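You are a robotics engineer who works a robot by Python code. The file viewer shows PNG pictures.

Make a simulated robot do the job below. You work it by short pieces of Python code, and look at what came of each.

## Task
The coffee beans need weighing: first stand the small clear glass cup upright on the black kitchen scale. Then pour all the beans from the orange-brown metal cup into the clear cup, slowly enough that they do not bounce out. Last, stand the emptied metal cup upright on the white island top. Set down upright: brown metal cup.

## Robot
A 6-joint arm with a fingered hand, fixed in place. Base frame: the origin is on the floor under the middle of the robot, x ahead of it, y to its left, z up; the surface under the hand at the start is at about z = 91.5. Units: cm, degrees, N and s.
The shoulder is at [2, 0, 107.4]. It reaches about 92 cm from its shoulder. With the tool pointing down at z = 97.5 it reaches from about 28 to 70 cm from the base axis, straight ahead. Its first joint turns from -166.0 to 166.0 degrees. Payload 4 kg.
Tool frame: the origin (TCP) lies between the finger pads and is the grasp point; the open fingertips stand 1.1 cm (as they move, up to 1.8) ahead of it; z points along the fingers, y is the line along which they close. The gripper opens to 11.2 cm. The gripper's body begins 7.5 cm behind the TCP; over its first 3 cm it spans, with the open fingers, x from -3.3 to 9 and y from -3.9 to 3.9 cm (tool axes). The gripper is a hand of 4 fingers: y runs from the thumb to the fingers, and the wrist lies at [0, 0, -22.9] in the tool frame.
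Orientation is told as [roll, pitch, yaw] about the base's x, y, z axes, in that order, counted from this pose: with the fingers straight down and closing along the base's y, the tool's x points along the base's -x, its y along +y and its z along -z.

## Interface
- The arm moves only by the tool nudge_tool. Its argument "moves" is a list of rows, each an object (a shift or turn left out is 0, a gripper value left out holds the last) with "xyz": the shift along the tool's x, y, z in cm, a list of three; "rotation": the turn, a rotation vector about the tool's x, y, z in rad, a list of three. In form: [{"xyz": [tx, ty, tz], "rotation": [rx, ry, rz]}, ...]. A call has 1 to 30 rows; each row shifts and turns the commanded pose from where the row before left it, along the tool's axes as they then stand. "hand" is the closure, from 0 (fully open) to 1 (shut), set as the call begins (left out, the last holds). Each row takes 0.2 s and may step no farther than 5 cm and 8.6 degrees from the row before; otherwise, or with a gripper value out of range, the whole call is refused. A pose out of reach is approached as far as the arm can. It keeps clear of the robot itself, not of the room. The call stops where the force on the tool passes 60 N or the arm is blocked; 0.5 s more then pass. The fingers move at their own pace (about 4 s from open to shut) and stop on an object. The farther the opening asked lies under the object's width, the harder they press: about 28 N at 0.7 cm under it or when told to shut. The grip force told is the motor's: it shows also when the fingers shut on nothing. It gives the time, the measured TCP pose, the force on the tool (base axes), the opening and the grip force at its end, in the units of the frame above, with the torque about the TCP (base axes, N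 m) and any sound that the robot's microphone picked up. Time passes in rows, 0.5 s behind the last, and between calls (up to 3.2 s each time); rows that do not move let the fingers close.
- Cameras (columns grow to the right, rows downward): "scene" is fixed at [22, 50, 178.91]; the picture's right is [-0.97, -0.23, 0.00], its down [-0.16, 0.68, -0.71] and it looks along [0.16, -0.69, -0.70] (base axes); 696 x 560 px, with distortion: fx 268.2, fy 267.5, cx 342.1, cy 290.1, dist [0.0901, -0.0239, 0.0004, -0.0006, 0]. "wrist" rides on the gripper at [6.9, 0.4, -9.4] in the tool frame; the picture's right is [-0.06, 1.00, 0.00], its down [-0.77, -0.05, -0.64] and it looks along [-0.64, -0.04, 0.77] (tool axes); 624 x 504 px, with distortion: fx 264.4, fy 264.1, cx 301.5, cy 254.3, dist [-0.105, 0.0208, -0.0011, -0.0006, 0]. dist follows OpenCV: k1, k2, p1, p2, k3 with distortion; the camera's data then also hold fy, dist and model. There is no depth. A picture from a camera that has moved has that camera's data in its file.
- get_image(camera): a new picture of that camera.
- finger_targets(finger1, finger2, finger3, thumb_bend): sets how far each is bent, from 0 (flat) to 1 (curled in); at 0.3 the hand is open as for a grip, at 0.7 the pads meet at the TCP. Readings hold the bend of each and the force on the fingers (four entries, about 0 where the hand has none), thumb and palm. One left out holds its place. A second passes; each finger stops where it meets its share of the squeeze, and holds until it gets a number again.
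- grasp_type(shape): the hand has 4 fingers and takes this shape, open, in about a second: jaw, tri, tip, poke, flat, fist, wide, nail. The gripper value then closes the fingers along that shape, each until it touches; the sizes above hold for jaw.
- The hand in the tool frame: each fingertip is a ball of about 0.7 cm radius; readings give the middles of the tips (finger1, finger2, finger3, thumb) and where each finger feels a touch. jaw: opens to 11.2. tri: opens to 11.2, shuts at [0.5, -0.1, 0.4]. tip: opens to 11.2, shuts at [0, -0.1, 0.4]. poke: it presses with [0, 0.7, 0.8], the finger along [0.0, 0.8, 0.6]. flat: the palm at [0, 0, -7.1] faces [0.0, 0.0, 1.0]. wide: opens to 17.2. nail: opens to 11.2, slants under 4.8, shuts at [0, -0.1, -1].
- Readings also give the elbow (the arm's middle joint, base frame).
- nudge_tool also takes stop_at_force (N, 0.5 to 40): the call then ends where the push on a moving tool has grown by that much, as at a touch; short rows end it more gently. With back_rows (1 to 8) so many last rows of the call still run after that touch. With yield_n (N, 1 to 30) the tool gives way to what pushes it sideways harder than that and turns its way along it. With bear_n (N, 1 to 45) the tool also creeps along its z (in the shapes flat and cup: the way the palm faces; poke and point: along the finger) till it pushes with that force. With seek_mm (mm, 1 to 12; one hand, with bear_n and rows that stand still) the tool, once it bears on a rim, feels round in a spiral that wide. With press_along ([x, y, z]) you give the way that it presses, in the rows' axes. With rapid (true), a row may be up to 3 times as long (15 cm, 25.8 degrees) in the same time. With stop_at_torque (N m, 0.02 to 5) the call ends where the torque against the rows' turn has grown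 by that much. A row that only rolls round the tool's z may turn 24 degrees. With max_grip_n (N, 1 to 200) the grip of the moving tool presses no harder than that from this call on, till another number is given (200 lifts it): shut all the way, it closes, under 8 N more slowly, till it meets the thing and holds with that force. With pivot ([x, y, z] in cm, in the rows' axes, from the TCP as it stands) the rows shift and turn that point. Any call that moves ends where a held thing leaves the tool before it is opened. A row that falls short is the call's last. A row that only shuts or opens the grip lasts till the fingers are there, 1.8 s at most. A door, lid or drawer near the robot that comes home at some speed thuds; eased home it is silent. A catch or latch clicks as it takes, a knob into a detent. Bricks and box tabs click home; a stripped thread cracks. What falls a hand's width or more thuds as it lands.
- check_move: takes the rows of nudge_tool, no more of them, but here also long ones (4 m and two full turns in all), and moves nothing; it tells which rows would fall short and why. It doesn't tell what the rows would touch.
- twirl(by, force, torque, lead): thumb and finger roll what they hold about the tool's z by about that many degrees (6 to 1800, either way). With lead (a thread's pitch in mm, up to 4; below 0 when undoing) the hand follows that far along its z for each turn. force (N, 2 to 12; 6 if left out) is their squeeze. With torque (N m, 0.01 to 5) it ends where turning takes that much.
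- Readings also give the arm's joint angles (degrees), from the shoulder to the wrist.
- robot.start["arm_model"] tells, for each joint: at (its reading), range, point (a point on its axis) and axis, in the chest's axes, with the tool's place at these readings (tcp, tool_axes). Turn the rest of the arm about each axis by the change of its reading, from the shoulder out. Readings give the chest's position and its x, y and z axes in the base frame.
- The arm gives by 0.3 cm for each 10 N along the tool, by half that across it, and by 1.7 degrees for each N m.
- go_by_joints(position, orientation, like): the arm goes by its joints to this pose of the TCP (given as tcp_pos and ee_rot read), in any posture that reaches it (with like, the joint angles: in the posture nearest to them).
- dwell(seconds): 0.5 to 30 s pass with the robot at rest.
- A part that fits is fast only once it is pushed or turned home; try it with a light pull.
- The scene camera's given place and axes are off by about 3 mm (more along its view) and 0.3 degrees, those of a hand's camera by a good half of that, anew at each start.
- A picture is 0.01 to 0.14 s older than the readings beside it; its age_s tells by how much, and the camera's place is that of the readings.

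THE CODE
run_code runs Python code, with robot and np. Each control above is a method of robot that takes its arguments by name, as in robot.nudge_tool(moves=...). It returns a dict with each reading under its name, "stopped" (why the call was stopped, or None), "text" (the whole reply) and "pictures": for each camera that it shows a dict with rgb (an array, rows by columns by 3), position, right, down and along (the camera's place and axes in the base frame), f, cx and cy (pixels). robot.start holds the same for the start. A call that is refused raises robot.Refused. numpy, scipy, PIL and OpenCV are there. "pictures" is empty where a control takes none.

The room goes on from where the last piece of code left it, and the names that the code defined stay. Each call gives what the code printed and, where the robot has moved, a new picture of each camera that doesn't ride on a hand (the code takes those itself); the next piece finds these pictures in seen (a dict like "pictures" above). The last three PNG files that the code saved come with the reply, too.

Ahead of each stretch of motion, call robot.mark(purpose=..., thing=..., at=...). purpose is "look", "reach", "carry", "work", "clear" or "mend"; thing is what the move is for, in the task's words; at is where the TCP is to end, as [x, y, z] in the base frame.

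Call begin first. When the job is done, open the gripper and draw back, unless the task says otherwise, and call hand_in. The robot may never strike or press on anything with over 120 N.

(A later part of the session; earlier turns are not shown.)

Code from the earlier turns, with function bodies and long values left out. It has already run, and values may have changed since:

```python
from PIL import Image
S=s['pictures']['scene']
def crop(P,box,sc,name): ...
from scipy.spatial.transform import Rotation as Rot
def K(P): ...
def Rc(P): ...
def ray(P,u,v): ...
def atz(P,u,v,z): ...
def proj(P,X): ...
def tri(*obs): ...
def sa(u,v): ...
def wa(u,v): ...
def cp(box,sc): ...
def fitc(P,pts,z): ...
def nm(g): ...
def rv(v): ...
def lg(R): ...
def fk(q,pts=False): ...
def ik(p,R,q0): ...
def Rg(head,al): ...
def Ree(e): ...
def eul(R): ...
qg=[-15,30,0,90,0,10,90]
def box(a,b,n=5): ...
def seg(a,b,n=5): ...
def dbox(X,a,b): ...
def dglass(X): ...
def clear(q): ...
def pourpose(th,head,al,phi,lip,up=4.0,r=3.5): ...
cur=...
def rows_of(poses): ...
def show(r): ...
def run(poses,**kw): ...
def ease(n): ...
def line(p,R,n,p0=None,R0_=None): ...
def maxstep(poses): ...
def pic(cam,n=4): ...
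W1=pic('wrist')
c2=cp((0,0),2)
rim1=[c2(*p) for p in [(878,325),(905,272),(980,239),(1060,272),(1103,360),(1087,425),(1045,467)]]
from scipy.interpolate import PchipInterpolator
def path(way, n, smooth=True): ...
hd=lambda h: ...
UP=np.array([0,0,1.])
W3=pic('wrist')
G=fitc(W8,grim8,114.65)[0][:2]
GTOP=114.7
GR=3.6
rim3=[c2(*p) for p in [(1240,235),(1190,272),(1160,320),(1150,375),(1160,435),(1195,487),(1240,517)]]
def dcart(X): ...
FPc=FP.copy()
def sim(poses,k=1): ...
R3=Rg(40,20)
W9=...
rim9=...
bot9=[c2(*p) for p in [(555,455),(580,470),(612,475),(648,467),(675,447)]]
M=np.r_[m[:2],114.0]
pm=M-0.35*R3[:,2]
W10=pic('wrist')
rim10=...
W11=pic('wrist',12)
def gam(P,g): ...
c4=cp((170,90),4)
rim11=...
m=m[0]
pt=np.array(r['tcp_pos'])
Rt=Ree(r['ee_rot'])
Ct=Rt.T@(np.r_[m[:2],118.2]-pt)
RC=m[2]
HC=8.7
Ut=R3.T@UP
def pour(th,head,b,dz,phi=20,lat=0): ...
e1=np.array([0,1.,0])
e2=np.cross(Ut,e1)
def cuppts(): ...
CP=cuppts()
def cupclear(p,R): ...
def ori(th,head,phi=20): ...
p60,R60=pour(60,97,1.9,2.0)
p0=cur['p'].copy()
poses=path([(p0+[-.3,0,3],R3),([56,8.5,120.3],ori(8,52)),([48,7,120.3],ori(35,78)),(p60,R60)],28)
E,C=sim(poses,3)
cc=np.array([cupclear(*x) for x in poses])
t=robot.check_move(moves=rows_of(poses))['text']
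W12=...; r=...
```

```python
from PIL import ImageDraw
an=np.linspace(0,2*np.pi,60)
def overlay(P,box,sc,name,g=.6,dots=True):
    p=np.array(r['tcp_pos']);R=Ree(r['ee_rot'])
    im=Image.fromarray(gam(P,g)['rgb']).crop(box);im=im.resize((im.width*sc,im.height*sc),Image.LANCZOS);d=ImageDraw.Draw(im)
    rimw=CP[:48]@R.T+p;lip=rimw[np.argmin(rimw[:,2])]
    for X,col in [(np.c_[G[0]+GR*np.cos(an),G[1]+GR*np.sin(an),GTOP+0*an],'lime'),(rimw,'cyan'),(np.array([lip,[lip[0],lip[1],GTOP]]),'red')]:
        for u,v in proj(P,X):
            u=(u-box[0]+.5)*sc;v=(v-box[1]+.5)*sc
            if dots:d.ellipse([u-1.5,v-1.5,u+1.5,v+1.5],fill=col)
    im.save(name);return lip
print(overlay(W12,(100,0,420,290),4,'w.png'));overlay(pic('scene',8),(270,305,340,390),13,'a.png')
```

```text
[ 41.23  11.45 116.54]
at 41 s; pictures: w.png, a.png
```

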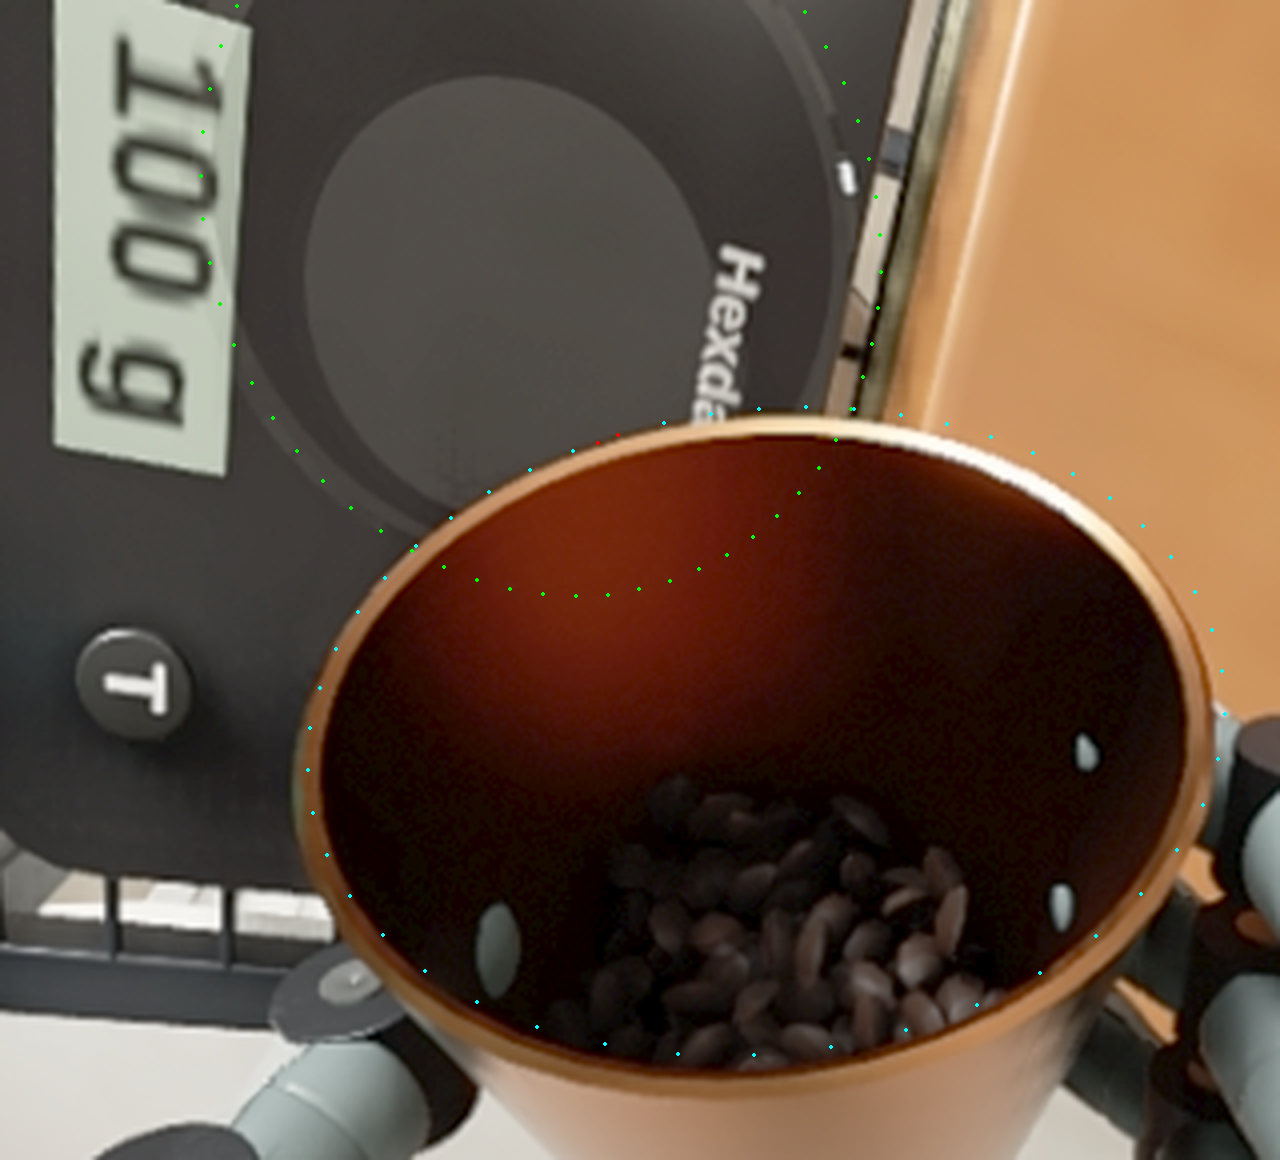

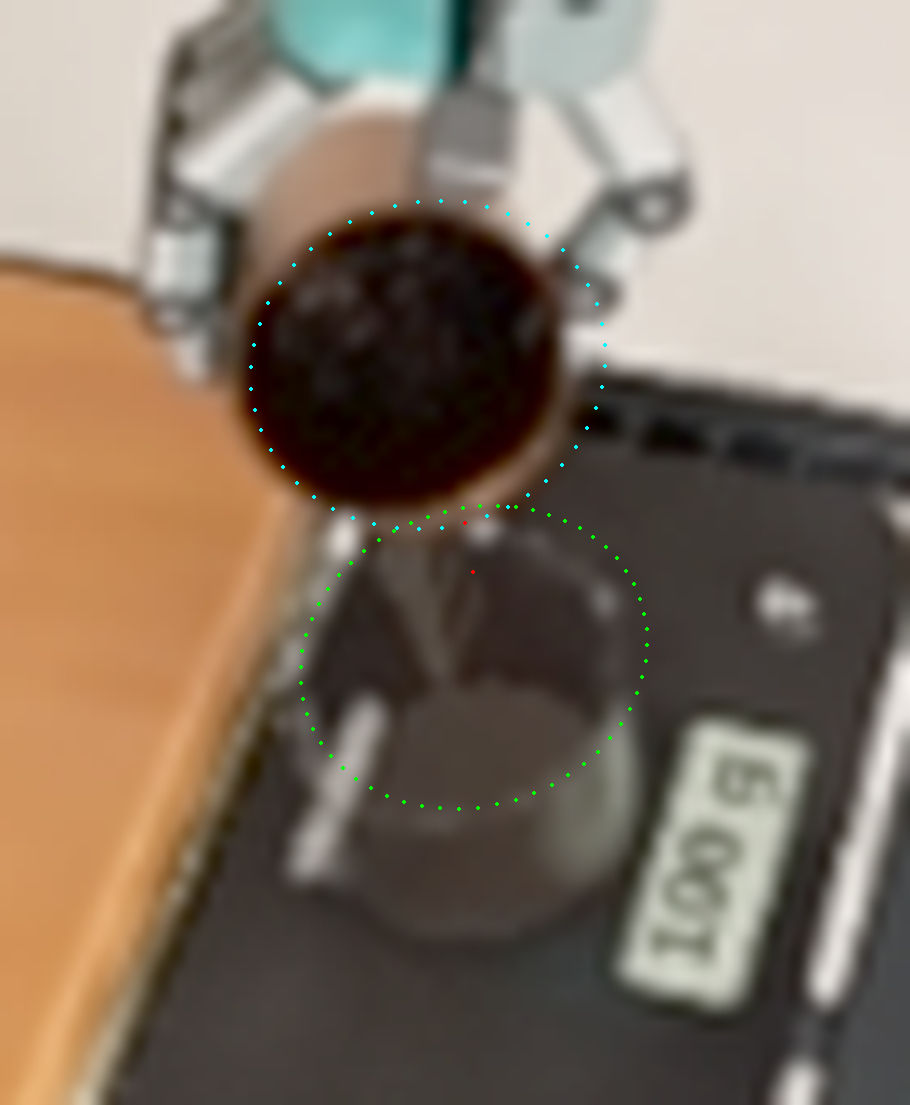

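```python
TH=[60,80,92,105,120,135]
fb=PchipInterpolator(TH,[1.9,1.3,1.1,1.0,0.9,0.8]);fz=PchipInterpolator(TH,[2.0,1.05,0.75,0.55,0.5,0.8]);fh=PchipInterpolator(TH,[97,101,103.5,106,109,112])
def pp(th): return pour(th,float(fh(th)),float(fb(th)),float(fz(th)))
def tilt(a,b,n,go=True):
    global r,Wp
    w=np.minimum(np.minimum(np.arange(1,n+1),np.arange(n,0,-1)),3.);s=np.cumsum(w)/w.sum()
    poses=[pp(a+(b-a)*x) for x in s]
    E,C=sim(poses,0);cc=np.array([cupclear(*x) for x in poses]).min(0);print('cup',cc)
    t=robot.check_move(moves=rows_of(poses))['text'];print(t.split('\n')[0])
    if go and E<.1 and C>1 and cc.min()>.5 and 'every row' in t:
        robot.mark(purpose='work',thing='pour the beans from the orange-brown metal cup into the clear cup',at=poses[-1][0].tolist())
        r=run(poses)
        Wp=pic('wrist',8);print('lip',overlay(Wp,(0,0,624,504),2,'w.png'));crop(gam(pic('scene'),.7),(240,280,380,420),7,'a.png')
tilt(60,90,30)
```

```text
step [0.1 1.1] err 0.0 dq 2.1 clear [ 8.64  2.61  9.19  5.35 19.09]
cup [0.79 3.37]
every row is in reach
{'stopped': None, 'time': 46.8, 'tcp_pos': [43.69, 8.93, 119.06], 'ee_rot': [21.3, -18.5, -64.2], 'contact_force': [0.7, -0.9, -1.2], 'moment': [0.06, 0.0, 0.04], 'width': 5.85, 'grasp_force': 13.7, 'finger forces': [4.1, 4.9, 4.8, 0.0, 14.4, 0.0], 'fingertips': [[1.9, 3.52, 0.41], [-0.06, 3.39, 0.42], [-1.84, 3.29, 0.46], [-0.01, -4.04, 0.32]], 'joint angles': [-25.6, 0.7, 0.0, 109.8, 24.3, 44.4, -24.8]}
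touch: [[1.92, 3.08, 0.17], [-0.02, 2.95, 0.31], [-1.87, 2.77, 0.53], [0.02, -3.52, 0.18]]
cmd [ 43.67   9.05 119.3 ] [ 21.17 -18.75 -64.  ]
lip [ 41.09  12.15 115.27]
at 47 s; pictures: scene, w.png, a.png
```

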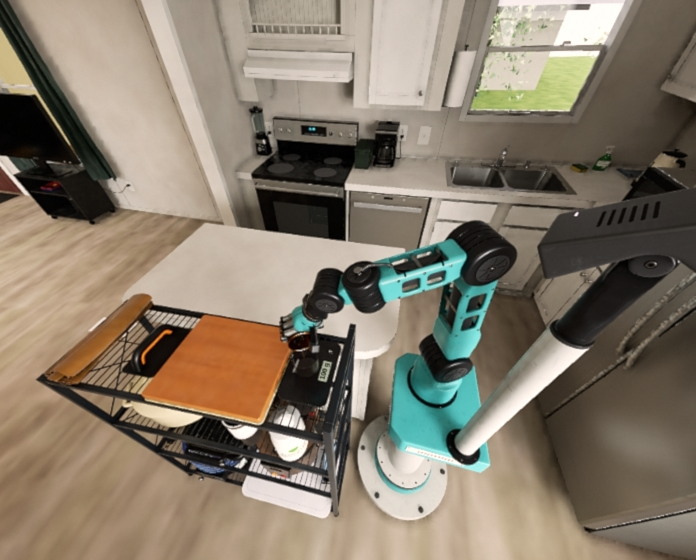

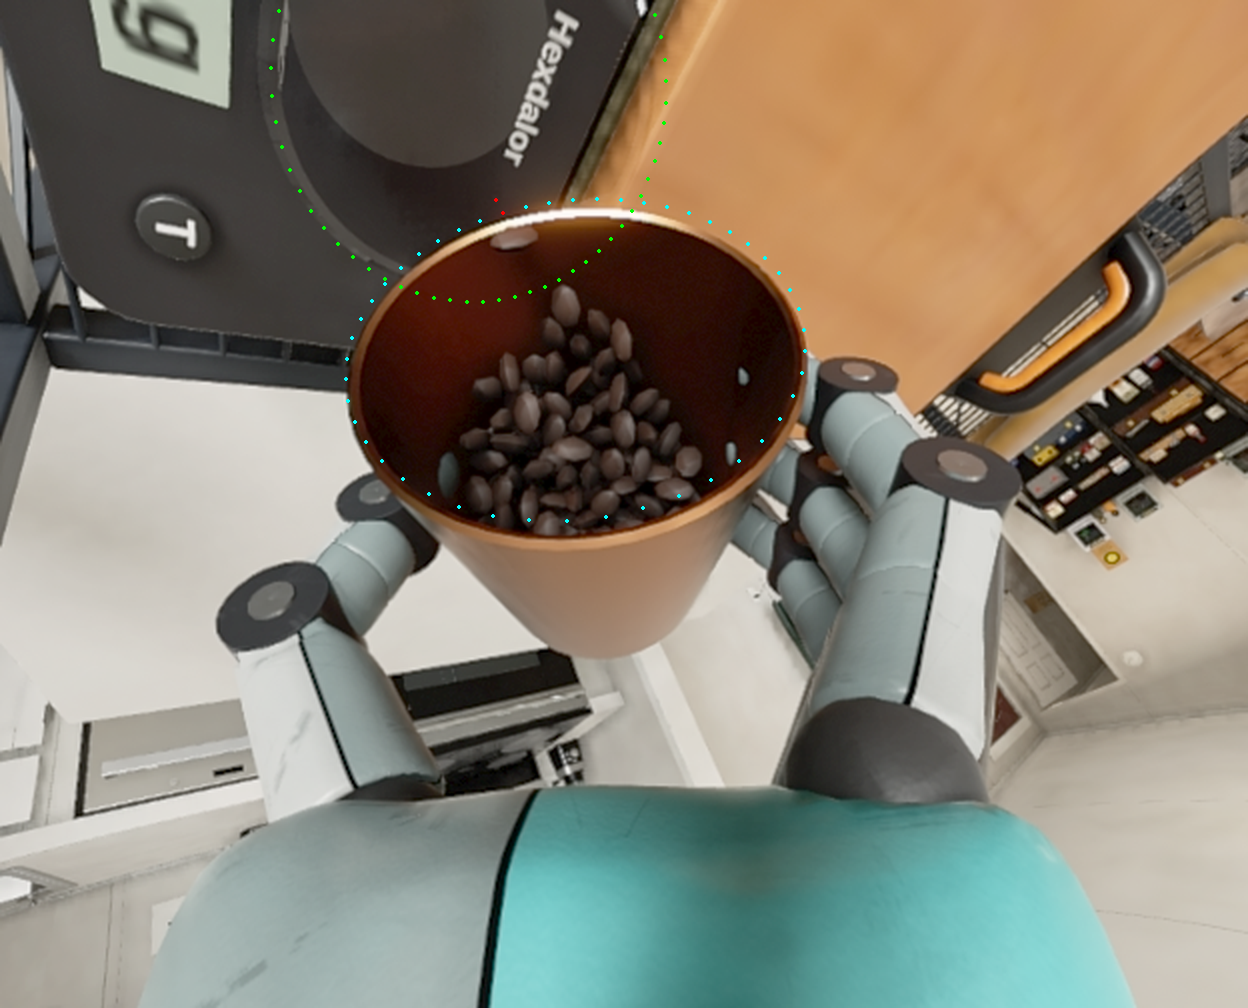

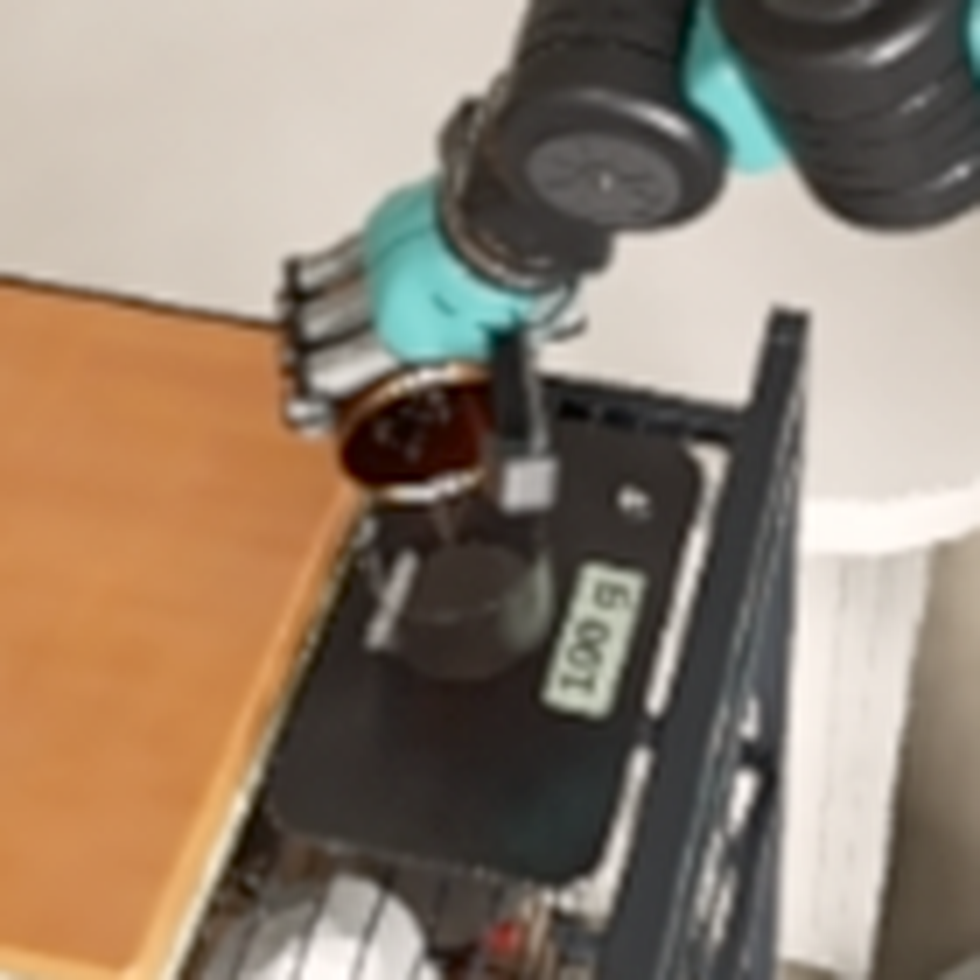

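```python
fb=PchipInterpolator(TH,[1.9,1.3,1.1,0.85,0.8,0.8]);fz=PchipInterpolator(TH,[2.0,1.05,0.78,0.65,0.6,0.9])
tilt(90,102,30)
```

```text
step [0.05 0.44] err 0.0 dq 0.8 clear [ 7.87  2.67  7.1   6.59 17.57]
cup [0.67 5.87]
every row is in reach
{'stopped': None, 'time': 53.2, 'tcp_pos': [43.17, 10.15, 119.83], 'ee_rot': [23.1, -30.6, -62.4], 'contact_force': [0.5, -0.3, -2.0], 'moment': [0.04, -0.01, 0.0], 'width': 5.85, 'grasp_force': 13.8, 'finger forces': [4.1, 4.9, 4.9, 0.1, 14.6, 0.1], 'fingertips': [[1.9, 3.52, 0.41], [-0.06, 3.39, 0.42], [-1.84, 3.29, 0.46], [-0.01, -4.04, 0.32]], 'joint angles': [-37.7, 1.3, 0.0, 113.0, 41.3, 36.6, -30.0]}
touch: [[1.9, 3.04, 0.37], [-0.04, 3.0, 0.43], [-1.95, 2.86, 0.47], [-0.02, -3.51, 0.22]]
cmd [ 43.19  10.09 119.95] [ 22.88 -30.65 -62.39]
lip [ 40.95  12.53 115.26]
at 54 s; pictures: scene, w.png, a.png
```

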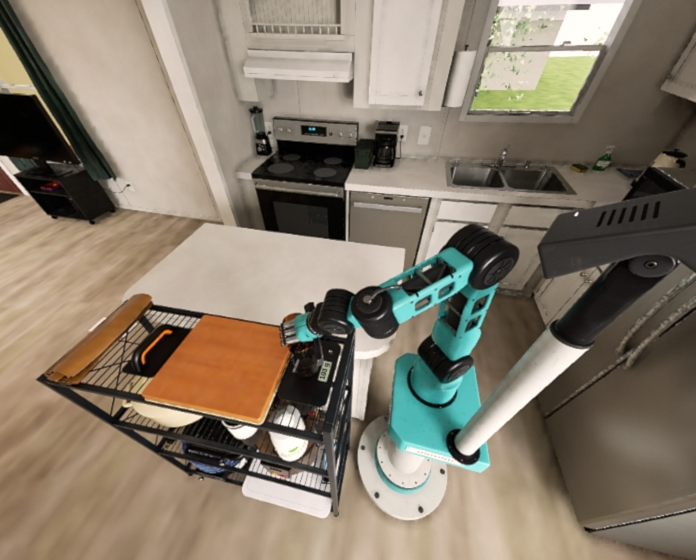

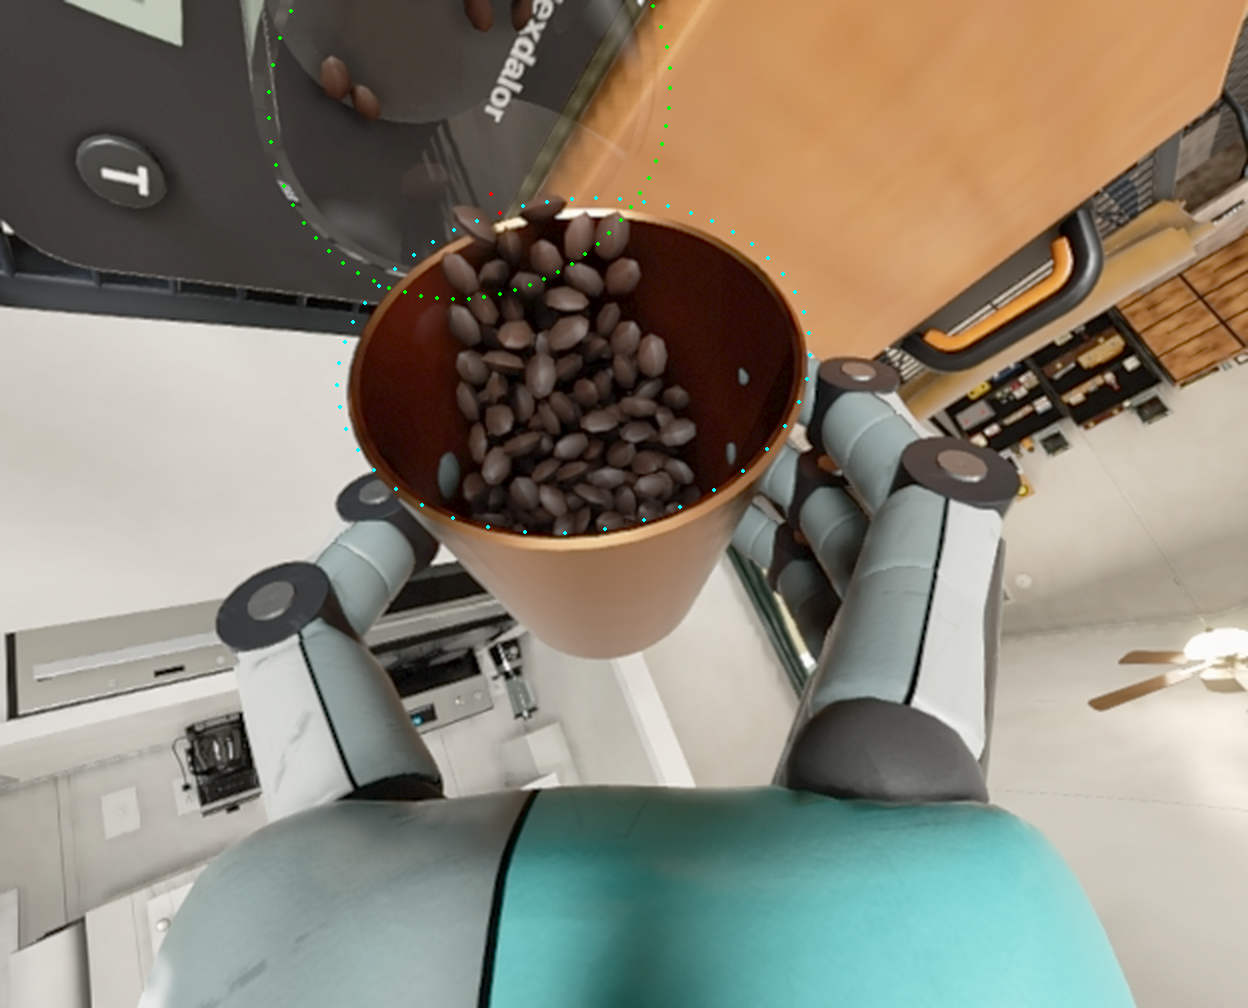

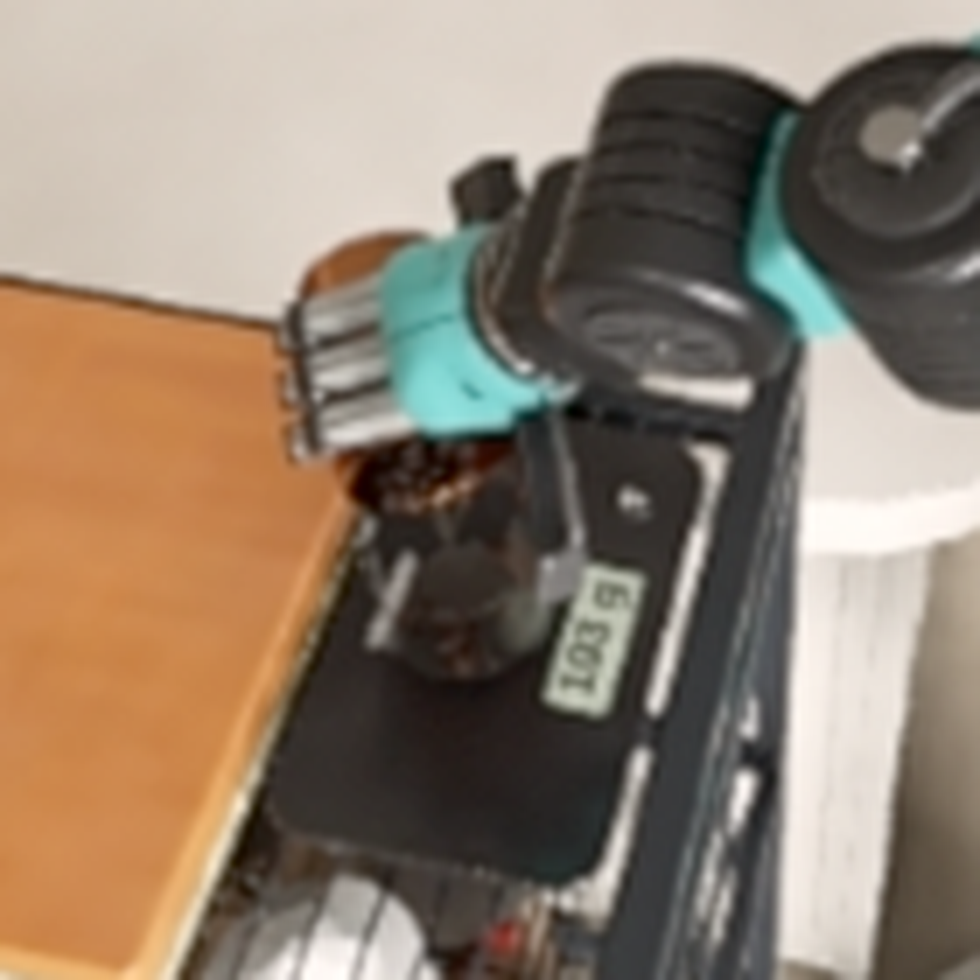

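```python
def pp(th): return pour(th,float(fh(th)),float(fb(th)),float(fz(th)),lat=float(np.interp(th,[102,103.2],[0,0.55])))
tilt(102,110,30)
```

```text
step [0.13 0.29] err 0.0 dq 0.5 clear [ 7.51  2.85  5.5   7.34 16.11]
cup [0.63 5.83]
every row is in reach
{'stopped': None, 'time': 60.1, 'tcp_pos': [42.45, 10.39, 120.15], 'ee_rot': [24.2, -38.3, -61.5], 'contact_force': [-0.2, -1.2, -1.1], 'moment': [0.0, 0.03, 0.03], 'width': 5.85, 'grasp_force': 13.9, 'finger forces': [4.2, 5.0, 4.8, 0.0, 14.5, 0.1], 'fingertips': [[1.9, 3.52, 0.41], [-0.06, 3.39, 0.42], [-1.84, 3.29, 0.46], [-0.01, -4.04, 0.32]], 'joint angles': [-44.5, 1.6, 0.0, 116.5, 50.2, 31.2, -31.4]}
touch: [[1.89, 3.09, 0.35], [0.01, 2.99, 0.37], [-1.88, 2.79, 0.44], [0.01, -3.54, 0.22]]
cmd [ 42.39  10.41 120.31] [ 24.27 -38.57 -61.61]
lip [ 40.55  12.18 115.18]
at 60 s; pictures: scene, w.png, a.png
```

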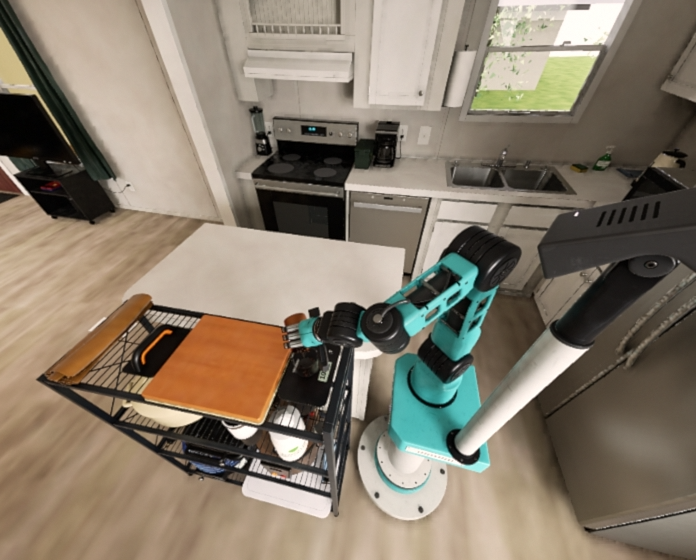

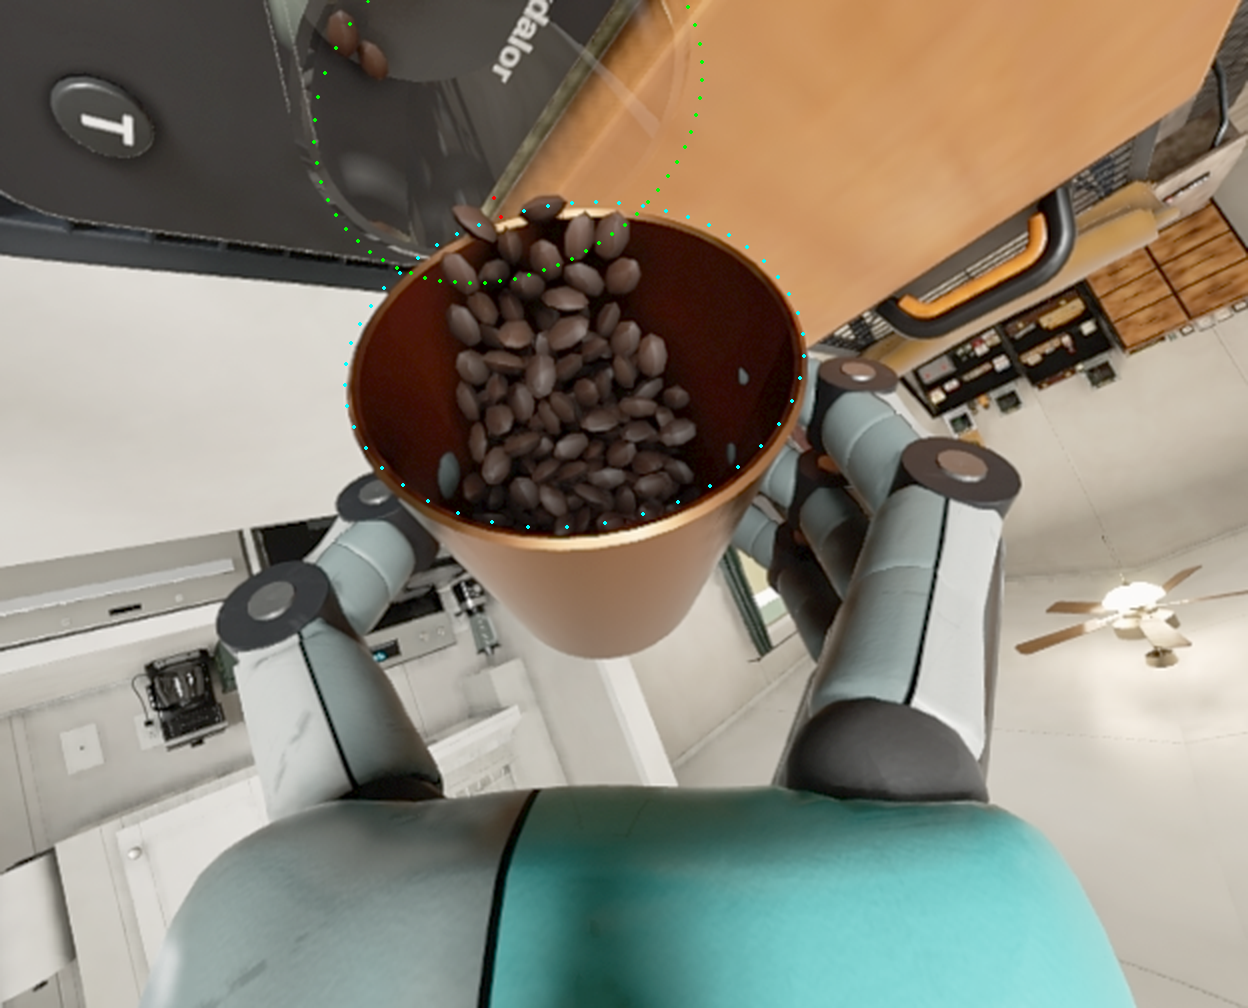

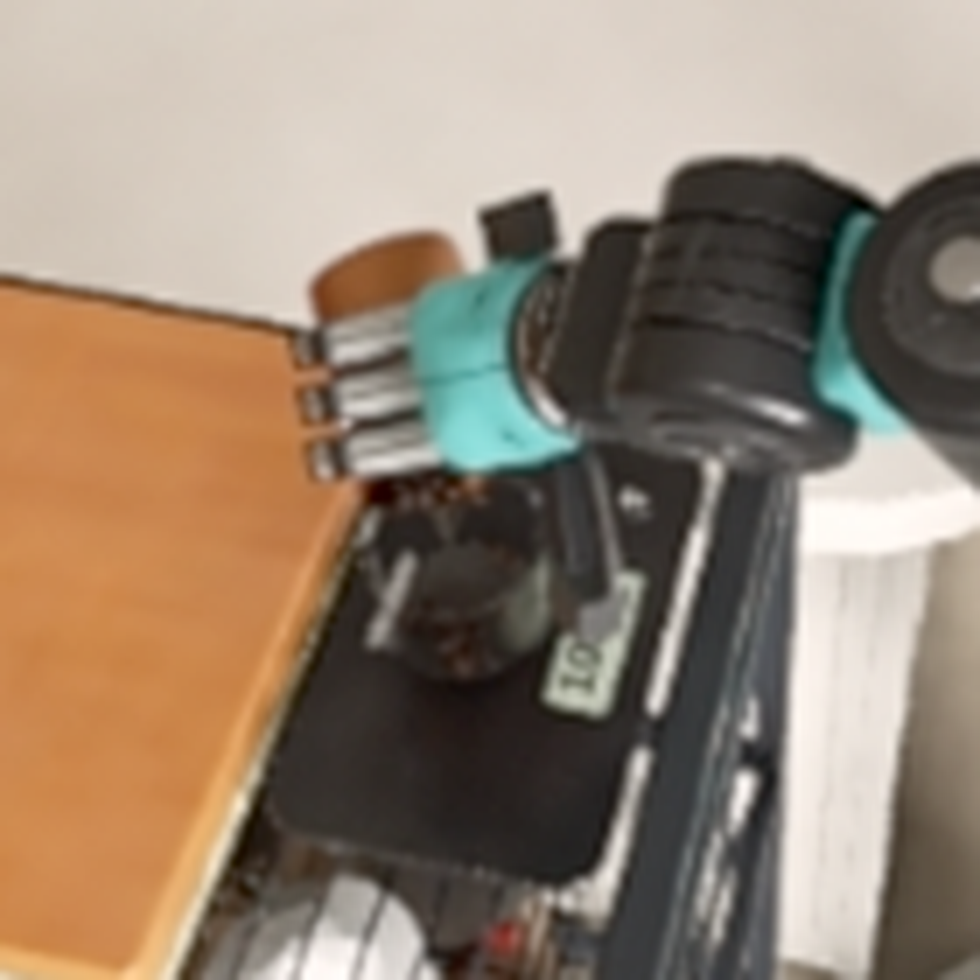

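```python
z110=float(fz(110));fz=PchipInterpolator([110,113,120,128,135],[z110,0.45,0.25,0.25,0.6])
def dglass2(X): return np.hypot(np.maximum(np.abs(np.linalg.norm(X[:,:2]-G,axis=1)-3.47)-0.13,0),np.maximum(X[:,2]-GTOP,0))
def cupclear(p,R): X=CP@R.T+p;return np.array([dglass2(X).min(),dcart(X).min()])
tilt(110,120,30)
```

```text
step [0.03 0.36] err 0.0 dq 0.6 clear [ 6.71  3.16  3.35  7.38 13.59]
cup [1.08 5.45]
every row is in reach
{'stopped': None, 'time': 66.3, 'tcp_pos': [42.07, 11.13, 120.22], 'ee_rot': [27.0, -48.3, -61.7], 'contact_force': [0.6, 0.7, -0.4], 'moment': [0.04, 0.0, 0.01], 'width': 5.85, 'grasp_force': 13.8, 'finger forces': [4.2, 4.9, 4.9, 0.1, 14.4, 0.0], 'fingertips': [[1.9, 3.52, 0.41], [-0.06, 3.39, 0.42], [-1.84, 3.29, 0.46], [-0.01, -4.04, 0.32]], 'joint angles': [-52.2, 3.8, 0.0, 121.4, 59.6, 23.5, -29.6]}
touch: [[1.88, 3.18, 0.3], [-0.07, 2.93, 0.39], [-1.93, 2.75, 0.6], [-0.02, -3.52, 0.16]]
cmd [ 41.91  11.2  120.3 ] [ 26.51 -48.43 -61.15]
lip [ 40.71  12.17 114.87]
at 66 s; pictures: scene, w.png, a.png
```

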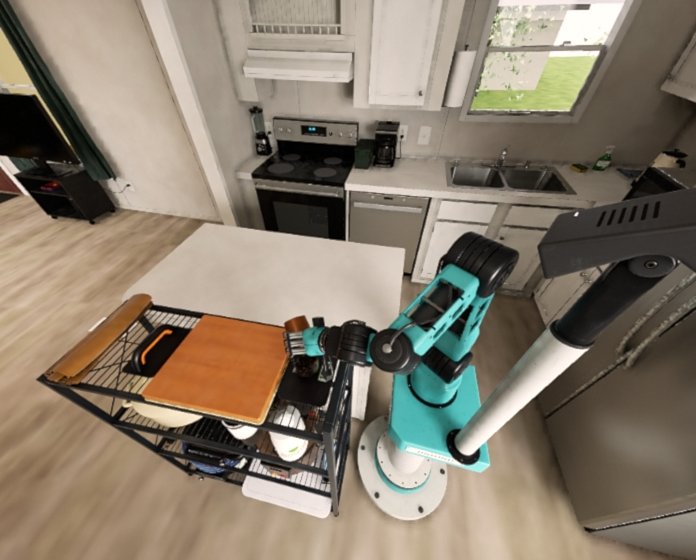

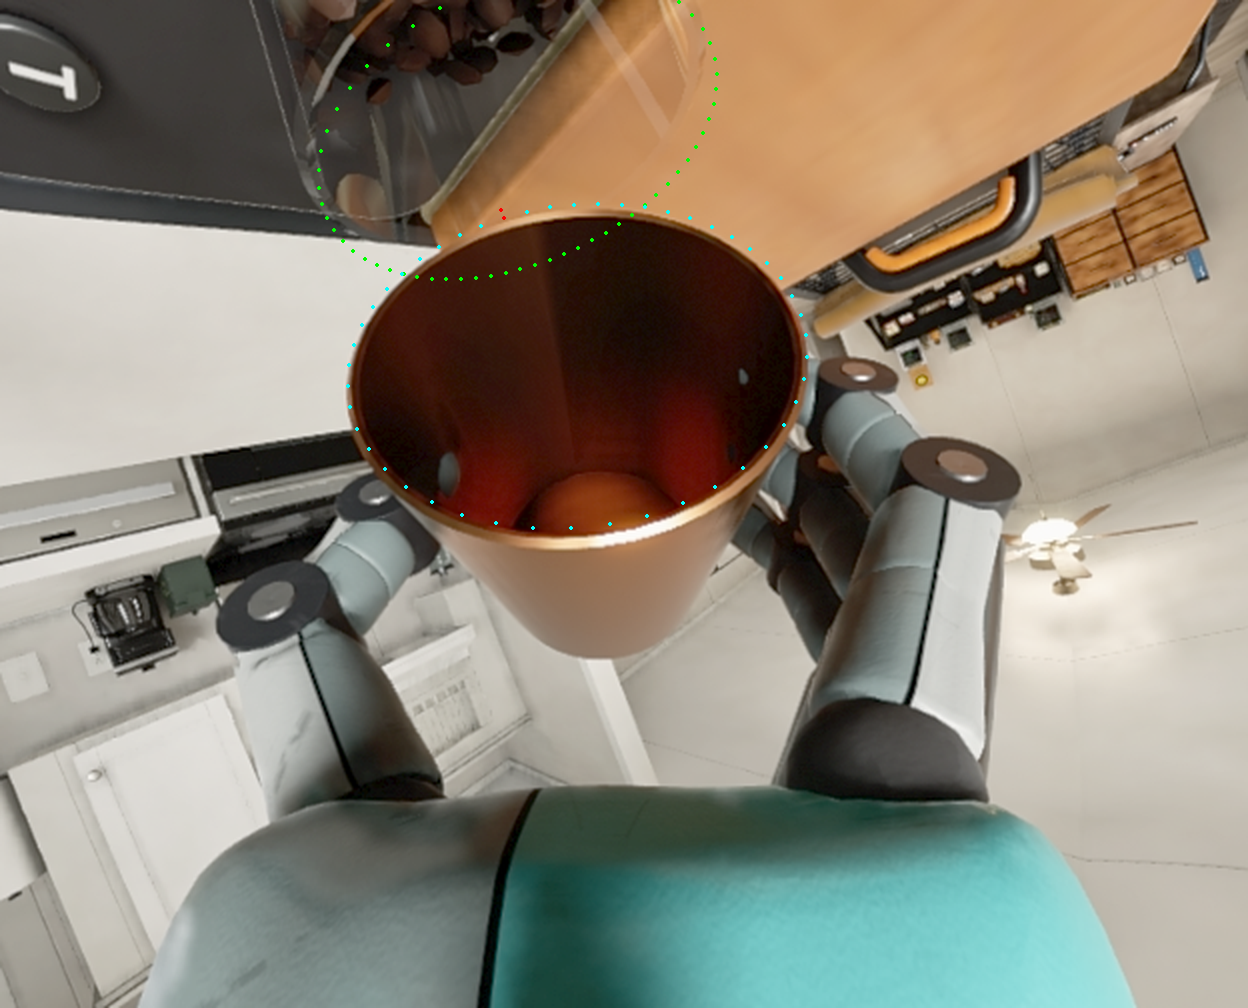

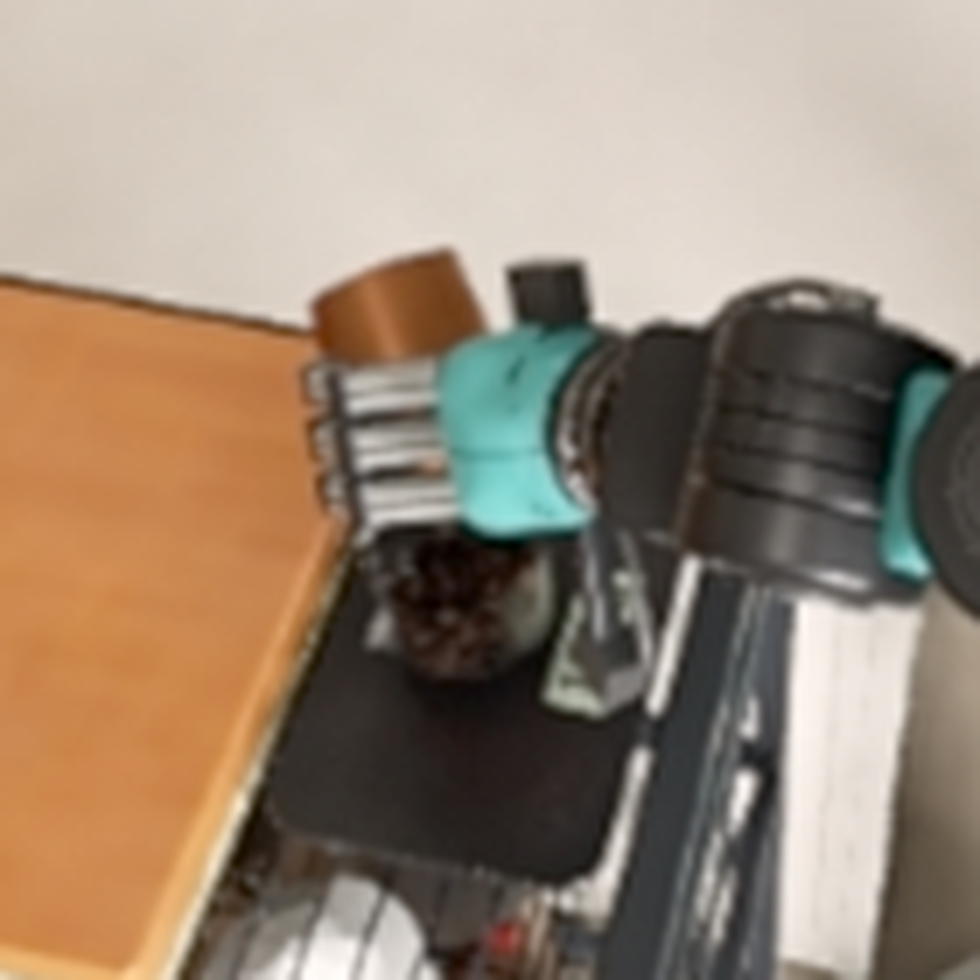

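```python
crop(gam(pic('wrist',12),.4),(170,90,430,290),4,'w.png')
for uv in [(205,223),(405,249),(398,320),(365,350),(125,292)]: print(atz(S,*uv,91.5))
print(tri((S,405,249),wa(0,88)))
from scipy.interpolate import CubicSpline
R4=Rg(-5,20);pI=np.array([56,-22,91.5+114.1-109.45])
q0=ik(cur['p'],cur['R'],cur['q'])[0]
qb=ik(*pour(92,100,2.5,4.0),q0)[0];qc=ik(np.array([54,-14,119.]),Rg(0,27),qg)[0];qd=ik(pI+[0,0.6,9],R4,qc)[0];qe=ik(pI+[0,0,2],R4,qd)[0]
print(q0,qb,qc,qd,qe,sep='\n')
f=PchipInterpolator([0,.22,.66,.9,1],[q0,qb,qc,qd,qe])
n=30;w=np.minimum(np.minimum(np.arange(1,n+1),np.arange(n,0,-1)),5.);s=np.cumsum(w)/w.sum()
poses=[fk(f(x)) for x in s];poses=[(a,Rot.from_matrix(B).as_matrix()) for a,B in poses];poses[-1]=(pI+[0,0,2],R4)
E,C=sim(poses,2);print(np.array([cupclear(*x) for x in poses]).T);print([round(np.degrees(np.arccos(min(1,(B@Ut)[2])))) for a,B in poses])
print(robot.check_move(moves=rows_of(poses))['text'])
```

```text
[135.22 -73.83  91.5 ]
[ 15.74 -75.18  91.5 ]
[ 15.36 -24.26  91.5 ]
[26.3  -6.86 91.5 ]
[134.83 -13.61  91.5 ]
(array([ 15.59, -66.48,  97.71]), [0.6, 0.6])
[-52.37   3.94   0.   121.1   60.01  23.86 -30.23]
[-27.37   0.97   0.   103.54  33.25  49.29 -29.8 ]
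[ 29.51   8.64   0.   121.03 -26.33  -8.38  71.47]
[ 38.52  32.79   0.   126.33 -40.91 -37.6   49.38]
[ 40.54  44.64   0.   126.36 -50.04 -44.57  36.33]
[ 41.89  11.11 120.24] [-52.   4. 120.  59.  25. -30.] [ 6.9  3.1  3.6  7.3 14. ]
[ 41.89  10.82 120.3 ] [-47.   3. 116.  55.  32. -30.] [ 7.8  3.1  5.3  7.5 15.9]
[ 42.33  10.37 121.43] [-40.   2. 109.  46.  43. -30.] [ 9.9  3.9  8.8  8.7 19.5]
[ 43.5    8.78 122.66] [-31.   1. 104.  37.  49. -30.] [11.3  5.5 11.8  9.9 21.9]
[ 45.36   5.59 122.19] [-21.   1. 104.  27.  48. -26.] [10.9  7.  12.8  9.3 21.7]
[ 47.99   1.22 121.02] [-10.   2. 106.  15.  41.  -9.] [10.8  9.5 14.   7.7 20.5]
[ 50.47  -3.43 119.68] [  2.   3. 110.   3.  30.  15.] [12.4 11.8 13.5  6.1 18.1]
[ 52.25  -7.7  118.74] [ 13.   4. 114.  -8.  17.  41.] [16.1 14.6 12.   6.5 15.8]
[ 53.29 -11.28 118.59] [ 23.   6. 118. -18.   4.  62.] [19.1 18.  12.2  8.9 14.5]
[ 53.95 -13.86 118.97] [ 29.   8. 121. -26.  -8.  71.] [20.5 20.8 13.2 11.5 13.8]
[ 54.82 -16.12 117.25] [ 33.  13. 123. -31. -18.  68.] [21.8 22.8 13.1 12.3 12.8]
[ 55.62 -18.9  112.09] [ 36.  22. 125. -35. -28.  61.] [23.7 25.  13.3 12.2 11.9]
[ 55.95 -21.09 106.16] [ 38.  31. 126. -40. -36.  51.] [25.4 27.  12.2 11.5 12.4]
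[ 56.1  -22.01 101.55] [ 40.  39. 126. -46. -42.  43.] [26.1 27.9  7.5  6.9 11.8]
[ 56.03 -22.03  98.73] [ 40.  44. 126. -49. -44.  37.] [26.2 27.9  4.7  4.1  9. ]
step [ 3.3  15.64] err 0.0 dq 13.2 clear [6.85 3.05 3.62 3.52 8.48]
[[ 1.06  1.11  1.36  1.99  2.99  3.71  4.12  3.97  3.91  4.9   6.62  8.69
  10.99 13.5  16.11 18.68 20.72 22.07 23.08 24.13 25.48 26.91 28.19 29.28
  30.17 30.81 31.05 31.09 31.05 31.01]
 [ 5.44  5.51  5.79  6.43  7.47  8.48  9.13  9.15  8.88  8.56  7.74  7.03
   6.71  6.88  7.47  8.2   8.87  9.66 10.5  11.17 11.82 12.81 14.12 12.9
  10.05  7.56  5.43  3.77  2.63  2.05]]
[118, 115, 111, 106, 100, 96, 93, 92, 90, 87, 82, 75, 66, 56, 44, 32, 21, 13, 8, 5, 3, 2, 2, 1, 0, 0, 0, 0, 0, 0]
every row is in reach
fingertips at the last pose, as now bent (base frame): [[57.0, -25.5, 99.7], [56.4, -25.4, 97.9], [55.8, -25.2, 96.1], [56.9, -18.0, 98.0]]
at 66 s; pictures: scene, w.png
```

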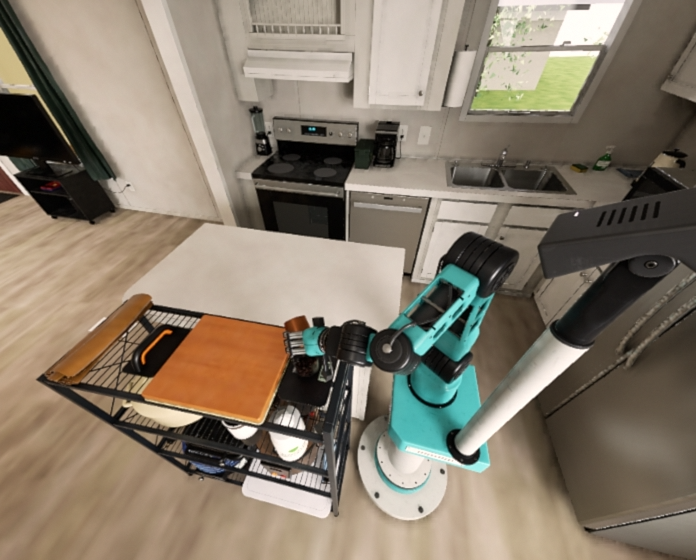

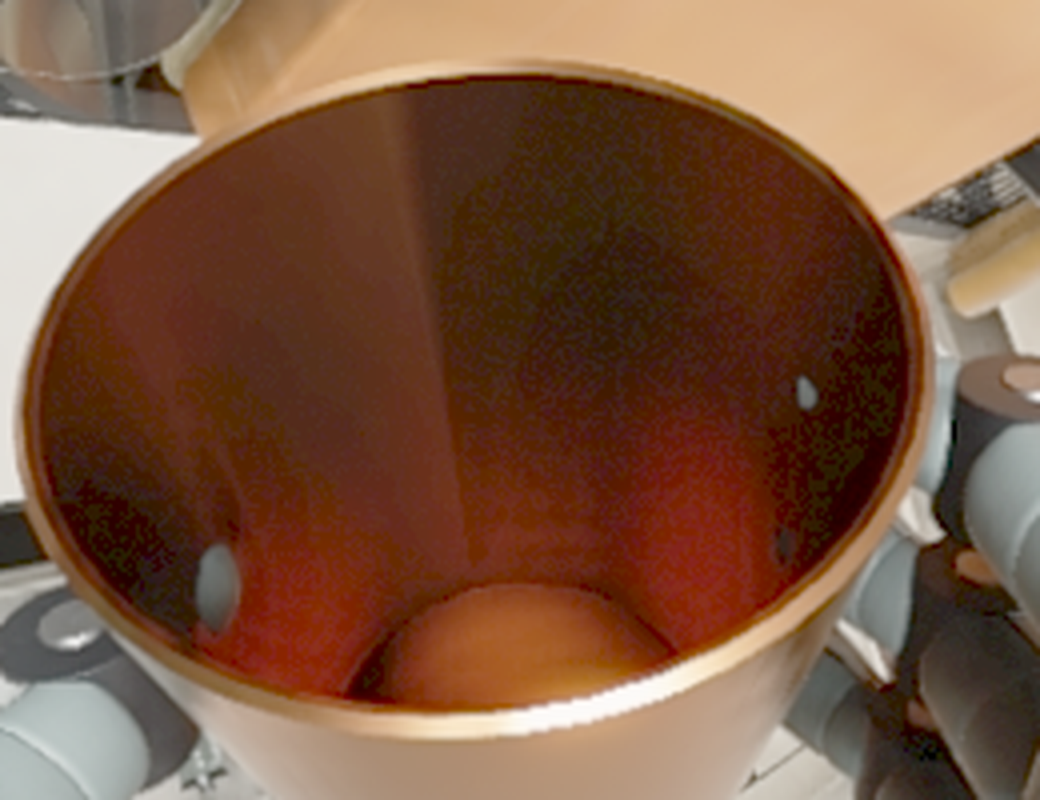

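```python
R4=Rg(0,20)
def jpath(ts,qs,n,ramp=4.):
    f=PchipInterpolator(ts,qs);u=np.linspace(0,1,300);F=[fk(f(x)) for x in u]
    d=np.r_[0,np.cumsum([np.hypot(np.linalg.norm(b[0]-a[0])/3,np.degrees(np.linalg.norm(lg(a[1].T@b[1])))/8) for a,b in zip(F,F[1:])])]
    w=np.minimum(np.minimum(np.arange(1,n+1),np.arange(n,0,-1)),ramp);s=np.cumsum(w)/w.sum()
    return [(a,Rot.from_matrix(B).as_matrix()) for a,B in [fk(f(np.interp(x*d[-1],d,u))) for x in s]]
qb=ik(*pour(92,100,2.5,4.0),q0)[0];qm=ik(np.array([47,2,123.]),ori(42,65),[15,8,0,105,-35,40,20])[0]
qc=ik(np.array([54,-15,117.]),Rg(12,24),qg)[0];qd=ik(pI+[0,0.6,8],R4,qc)[0];qe=ik(pI+[0,0,2],R4,qd)[0]
print(q0,qb,qm,qc,qd,qe,sep='\n')
def tryrun(poses):
    global r
    E,C=sim(poses,4);cc=np.array([cupclear(*x) for x in poses]);print(cc.T.round(1));t=robot.check_move(moves=rows_of(poses))['text'];print(t.split('\n')[0]);ms=maxstep(poses)
    assert E<.1 and C>2 and cc.min()>.9 and 'every row' in t and ms[0]<5 and ms[1]<8.5
    r=run(poses)
robot.mark(purpose='carry',thing='emptied metal cup',at=pI.tolist())
tryrun(jpath([0,.35,1],[q0,qb,qm],18))
W13=pic('wrist',8);crop(gam(W13,.65),(0,0,624,504),2,'a.png')
tryrun(jpath([0,.55,.87,1],[qm,qc,qd,qe],24))
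W14=pic('wrist');crop(gam(W14,.8),(0,0,624,504),2,'w.png')
S14=pic('scene',8);crop(gam(S14,.7),(240,300,380,430),8,'b.png')
```

```text
[-52.37   3.94   0.   121.1   60.01  23.86 -30.23]
[-27.37   0.97   0.   103.54  33.25  49.29 -29.8 ]
[ 20.2    9.02   0.    94.76 -51.59  50.67  44.23]
[ 40.17  16.58   0.   119.21 -46.6   -6.78  55.25]
[ 41.83  35.92   0.   124.49 -48.37 -33.03  41.47]
[ 43.28  45.85   0.   124.15 -54.72 -37.91  31.18]
[ 41.94  10.97 120.3 ] [-51.   4. 120.  59.  25. -30.] [ 6.8  3.2  3.6  7.4 13.9]
[ 42.43   9.01 121.34] [-37.   1. 108.  45.  44. -30.] [ 9.5  4.4  9.2  8.7 19.7]
[ 47.96   5.28 124.21] [-11.   2.  99.   9.  50. -18.] [13.6  8.7 16.4 11.  23.9]
[ 49.23   3.09 124.07] [  8.   5.  95. -26.  51.  16.] [15.3  9.2 17.7 10.9 24.3]
[ 47.23   2.07 123.07] [ 19.   9.  95. -50.  51.  42.] [16.1  8.3 15.4 10.7 23.6]
step [2.23 6.92] err 0.0 dq 9.5 clear [ 6.77  3.24  3.65  7.4  13.93]
[[ 1.1  1.1  1.2  1.7  2.7  3.7  4.6  5.7  6.8  7.8  8.5  9.   9.3  9.4
   9.3  9.1  9.   8.9]
 [ 5.5  5.6  5.9  6.5  7.5  8.8  9.8 10.7 10.9 10.7 10.4  9.9  9.4  8.9
   8.5  8.2  8.   7.9]]
every row is in reach
{'stopped': None, 'time': 70.3, 'tcp_pos': [47.29, 2.0, 122.91], 'ee_rot': [15.4, 29.2, -102.4], 'contact_force': [-0.1, 0.6, -1.2], 'moment': [0.0, 0.02, 0.0], 'width': 5.85, 'grasp_force': 14.2, 'finger forces': [4.1, 5.1, 4.8, 0.0, 14.4, 0.0], 'fingertips': [[1.9, 3.52, 0.41], [-0.06, 3.39, 0.42], [-1.84, 3.29, 0.46], [-0.01, -4.04, 0.32]], 'joint angles': [20.3, 9.2, 0.0, 94.9, -51.7, 50.1, 43.9]}
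touch: [[1.89, 3.11, 0.36], [-0.05, 3.01, 0.38], [-1.96, 2.8, 0.51], [0.05, -3.5, 0.17]]
cmd [ 47.   2. 123.] [  15.15   28.9  -102.68]
[ 47.17   1.78 122.9 ] [ 21.   9.  95. -51.  50.  45.] [16.2  8.3 15.1 10.7 23.3]
[ 49.39  -1.66 121.49] [ 27.   9. 102. -50.  36.  50.] [16.6 10.3 14.5  9.6 20.8]
[ 51.7   -7.29 119.56] [ 34.  11. 110. -48.  19.  54.] [18.8 15.2 13.2  8.4 18.3]
[ 53.53 -13.69 117.45] [ 39.  15. 118. -47.  -2.  55.] [22.2 20.4 13.5 10.3 16.3]
[ 55.59 -18.84 111.48] [ 41.  26. 123. -47. -23.  50.] [25.5 25.3 14.3 12.3 14.1]
[ 56.01 -21.86 101.97] [ 42.  39. 124. -50. -35.  38.] [27.4 28.1  8.   7.4 12.4]
step [2.53 5.78] err 0.0 dq 6.1 clear [16.18  8.27  4.13  3.52  8.48]
[[ 9.   9.3  9.8 10.7 11.6 12.7 13.9 15.3 16.6 18.1 19.6 21.2 22.8 24.3
  25.8 27.  28.  28.9 29.7 30.4 30.9 31.  31.  31. ]
 [ 7.8  7.6  7.2  6.8  6.4  6.   5.8  5.9  6.2  6.8  7.7  8.7  9.9 11.
  12.1 13.1 14.  13.  10.7  8.3  5.8  3.9  2.7  2.1]]
every row is in reach
{'stopped': None, 'time': 75.6, 'tcp_pos': [56.4, -21.98, 98.09], 'ee_rot': [0.3, 70.3, -179.9], 'contact_force': [-0.5, 0.5, -0.1], 'moment': [0.0, 0.03, -0.03], 'width': 5.85, 'grasp_force': 13.9, 'finger forces': [4.2, 5.0, 5.0, 0.1, 14.3, 0.1], 'fingertips': [[1.9, 3.52, 0.41], [-0.06, 3.39, 0.42], [-1.84, 3.29, 0.46], [-0.01, -4.04, 0.32]], 'joint angles': [43.0, 46.2, 0.0, 123.9, -54.8, -38.5, 31.2]}
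touch: [[1.81, 3.1, 0.13], [0.01, 3.03, 0.44], [-1.98, 2.82, 0.55], [0.02, -3.51, 0.21]]
cmd [ 56.   -22.    98.15] [   0.   70. -180.]
at 76 s; pictures: scene, a.png, w.png, b.png
```

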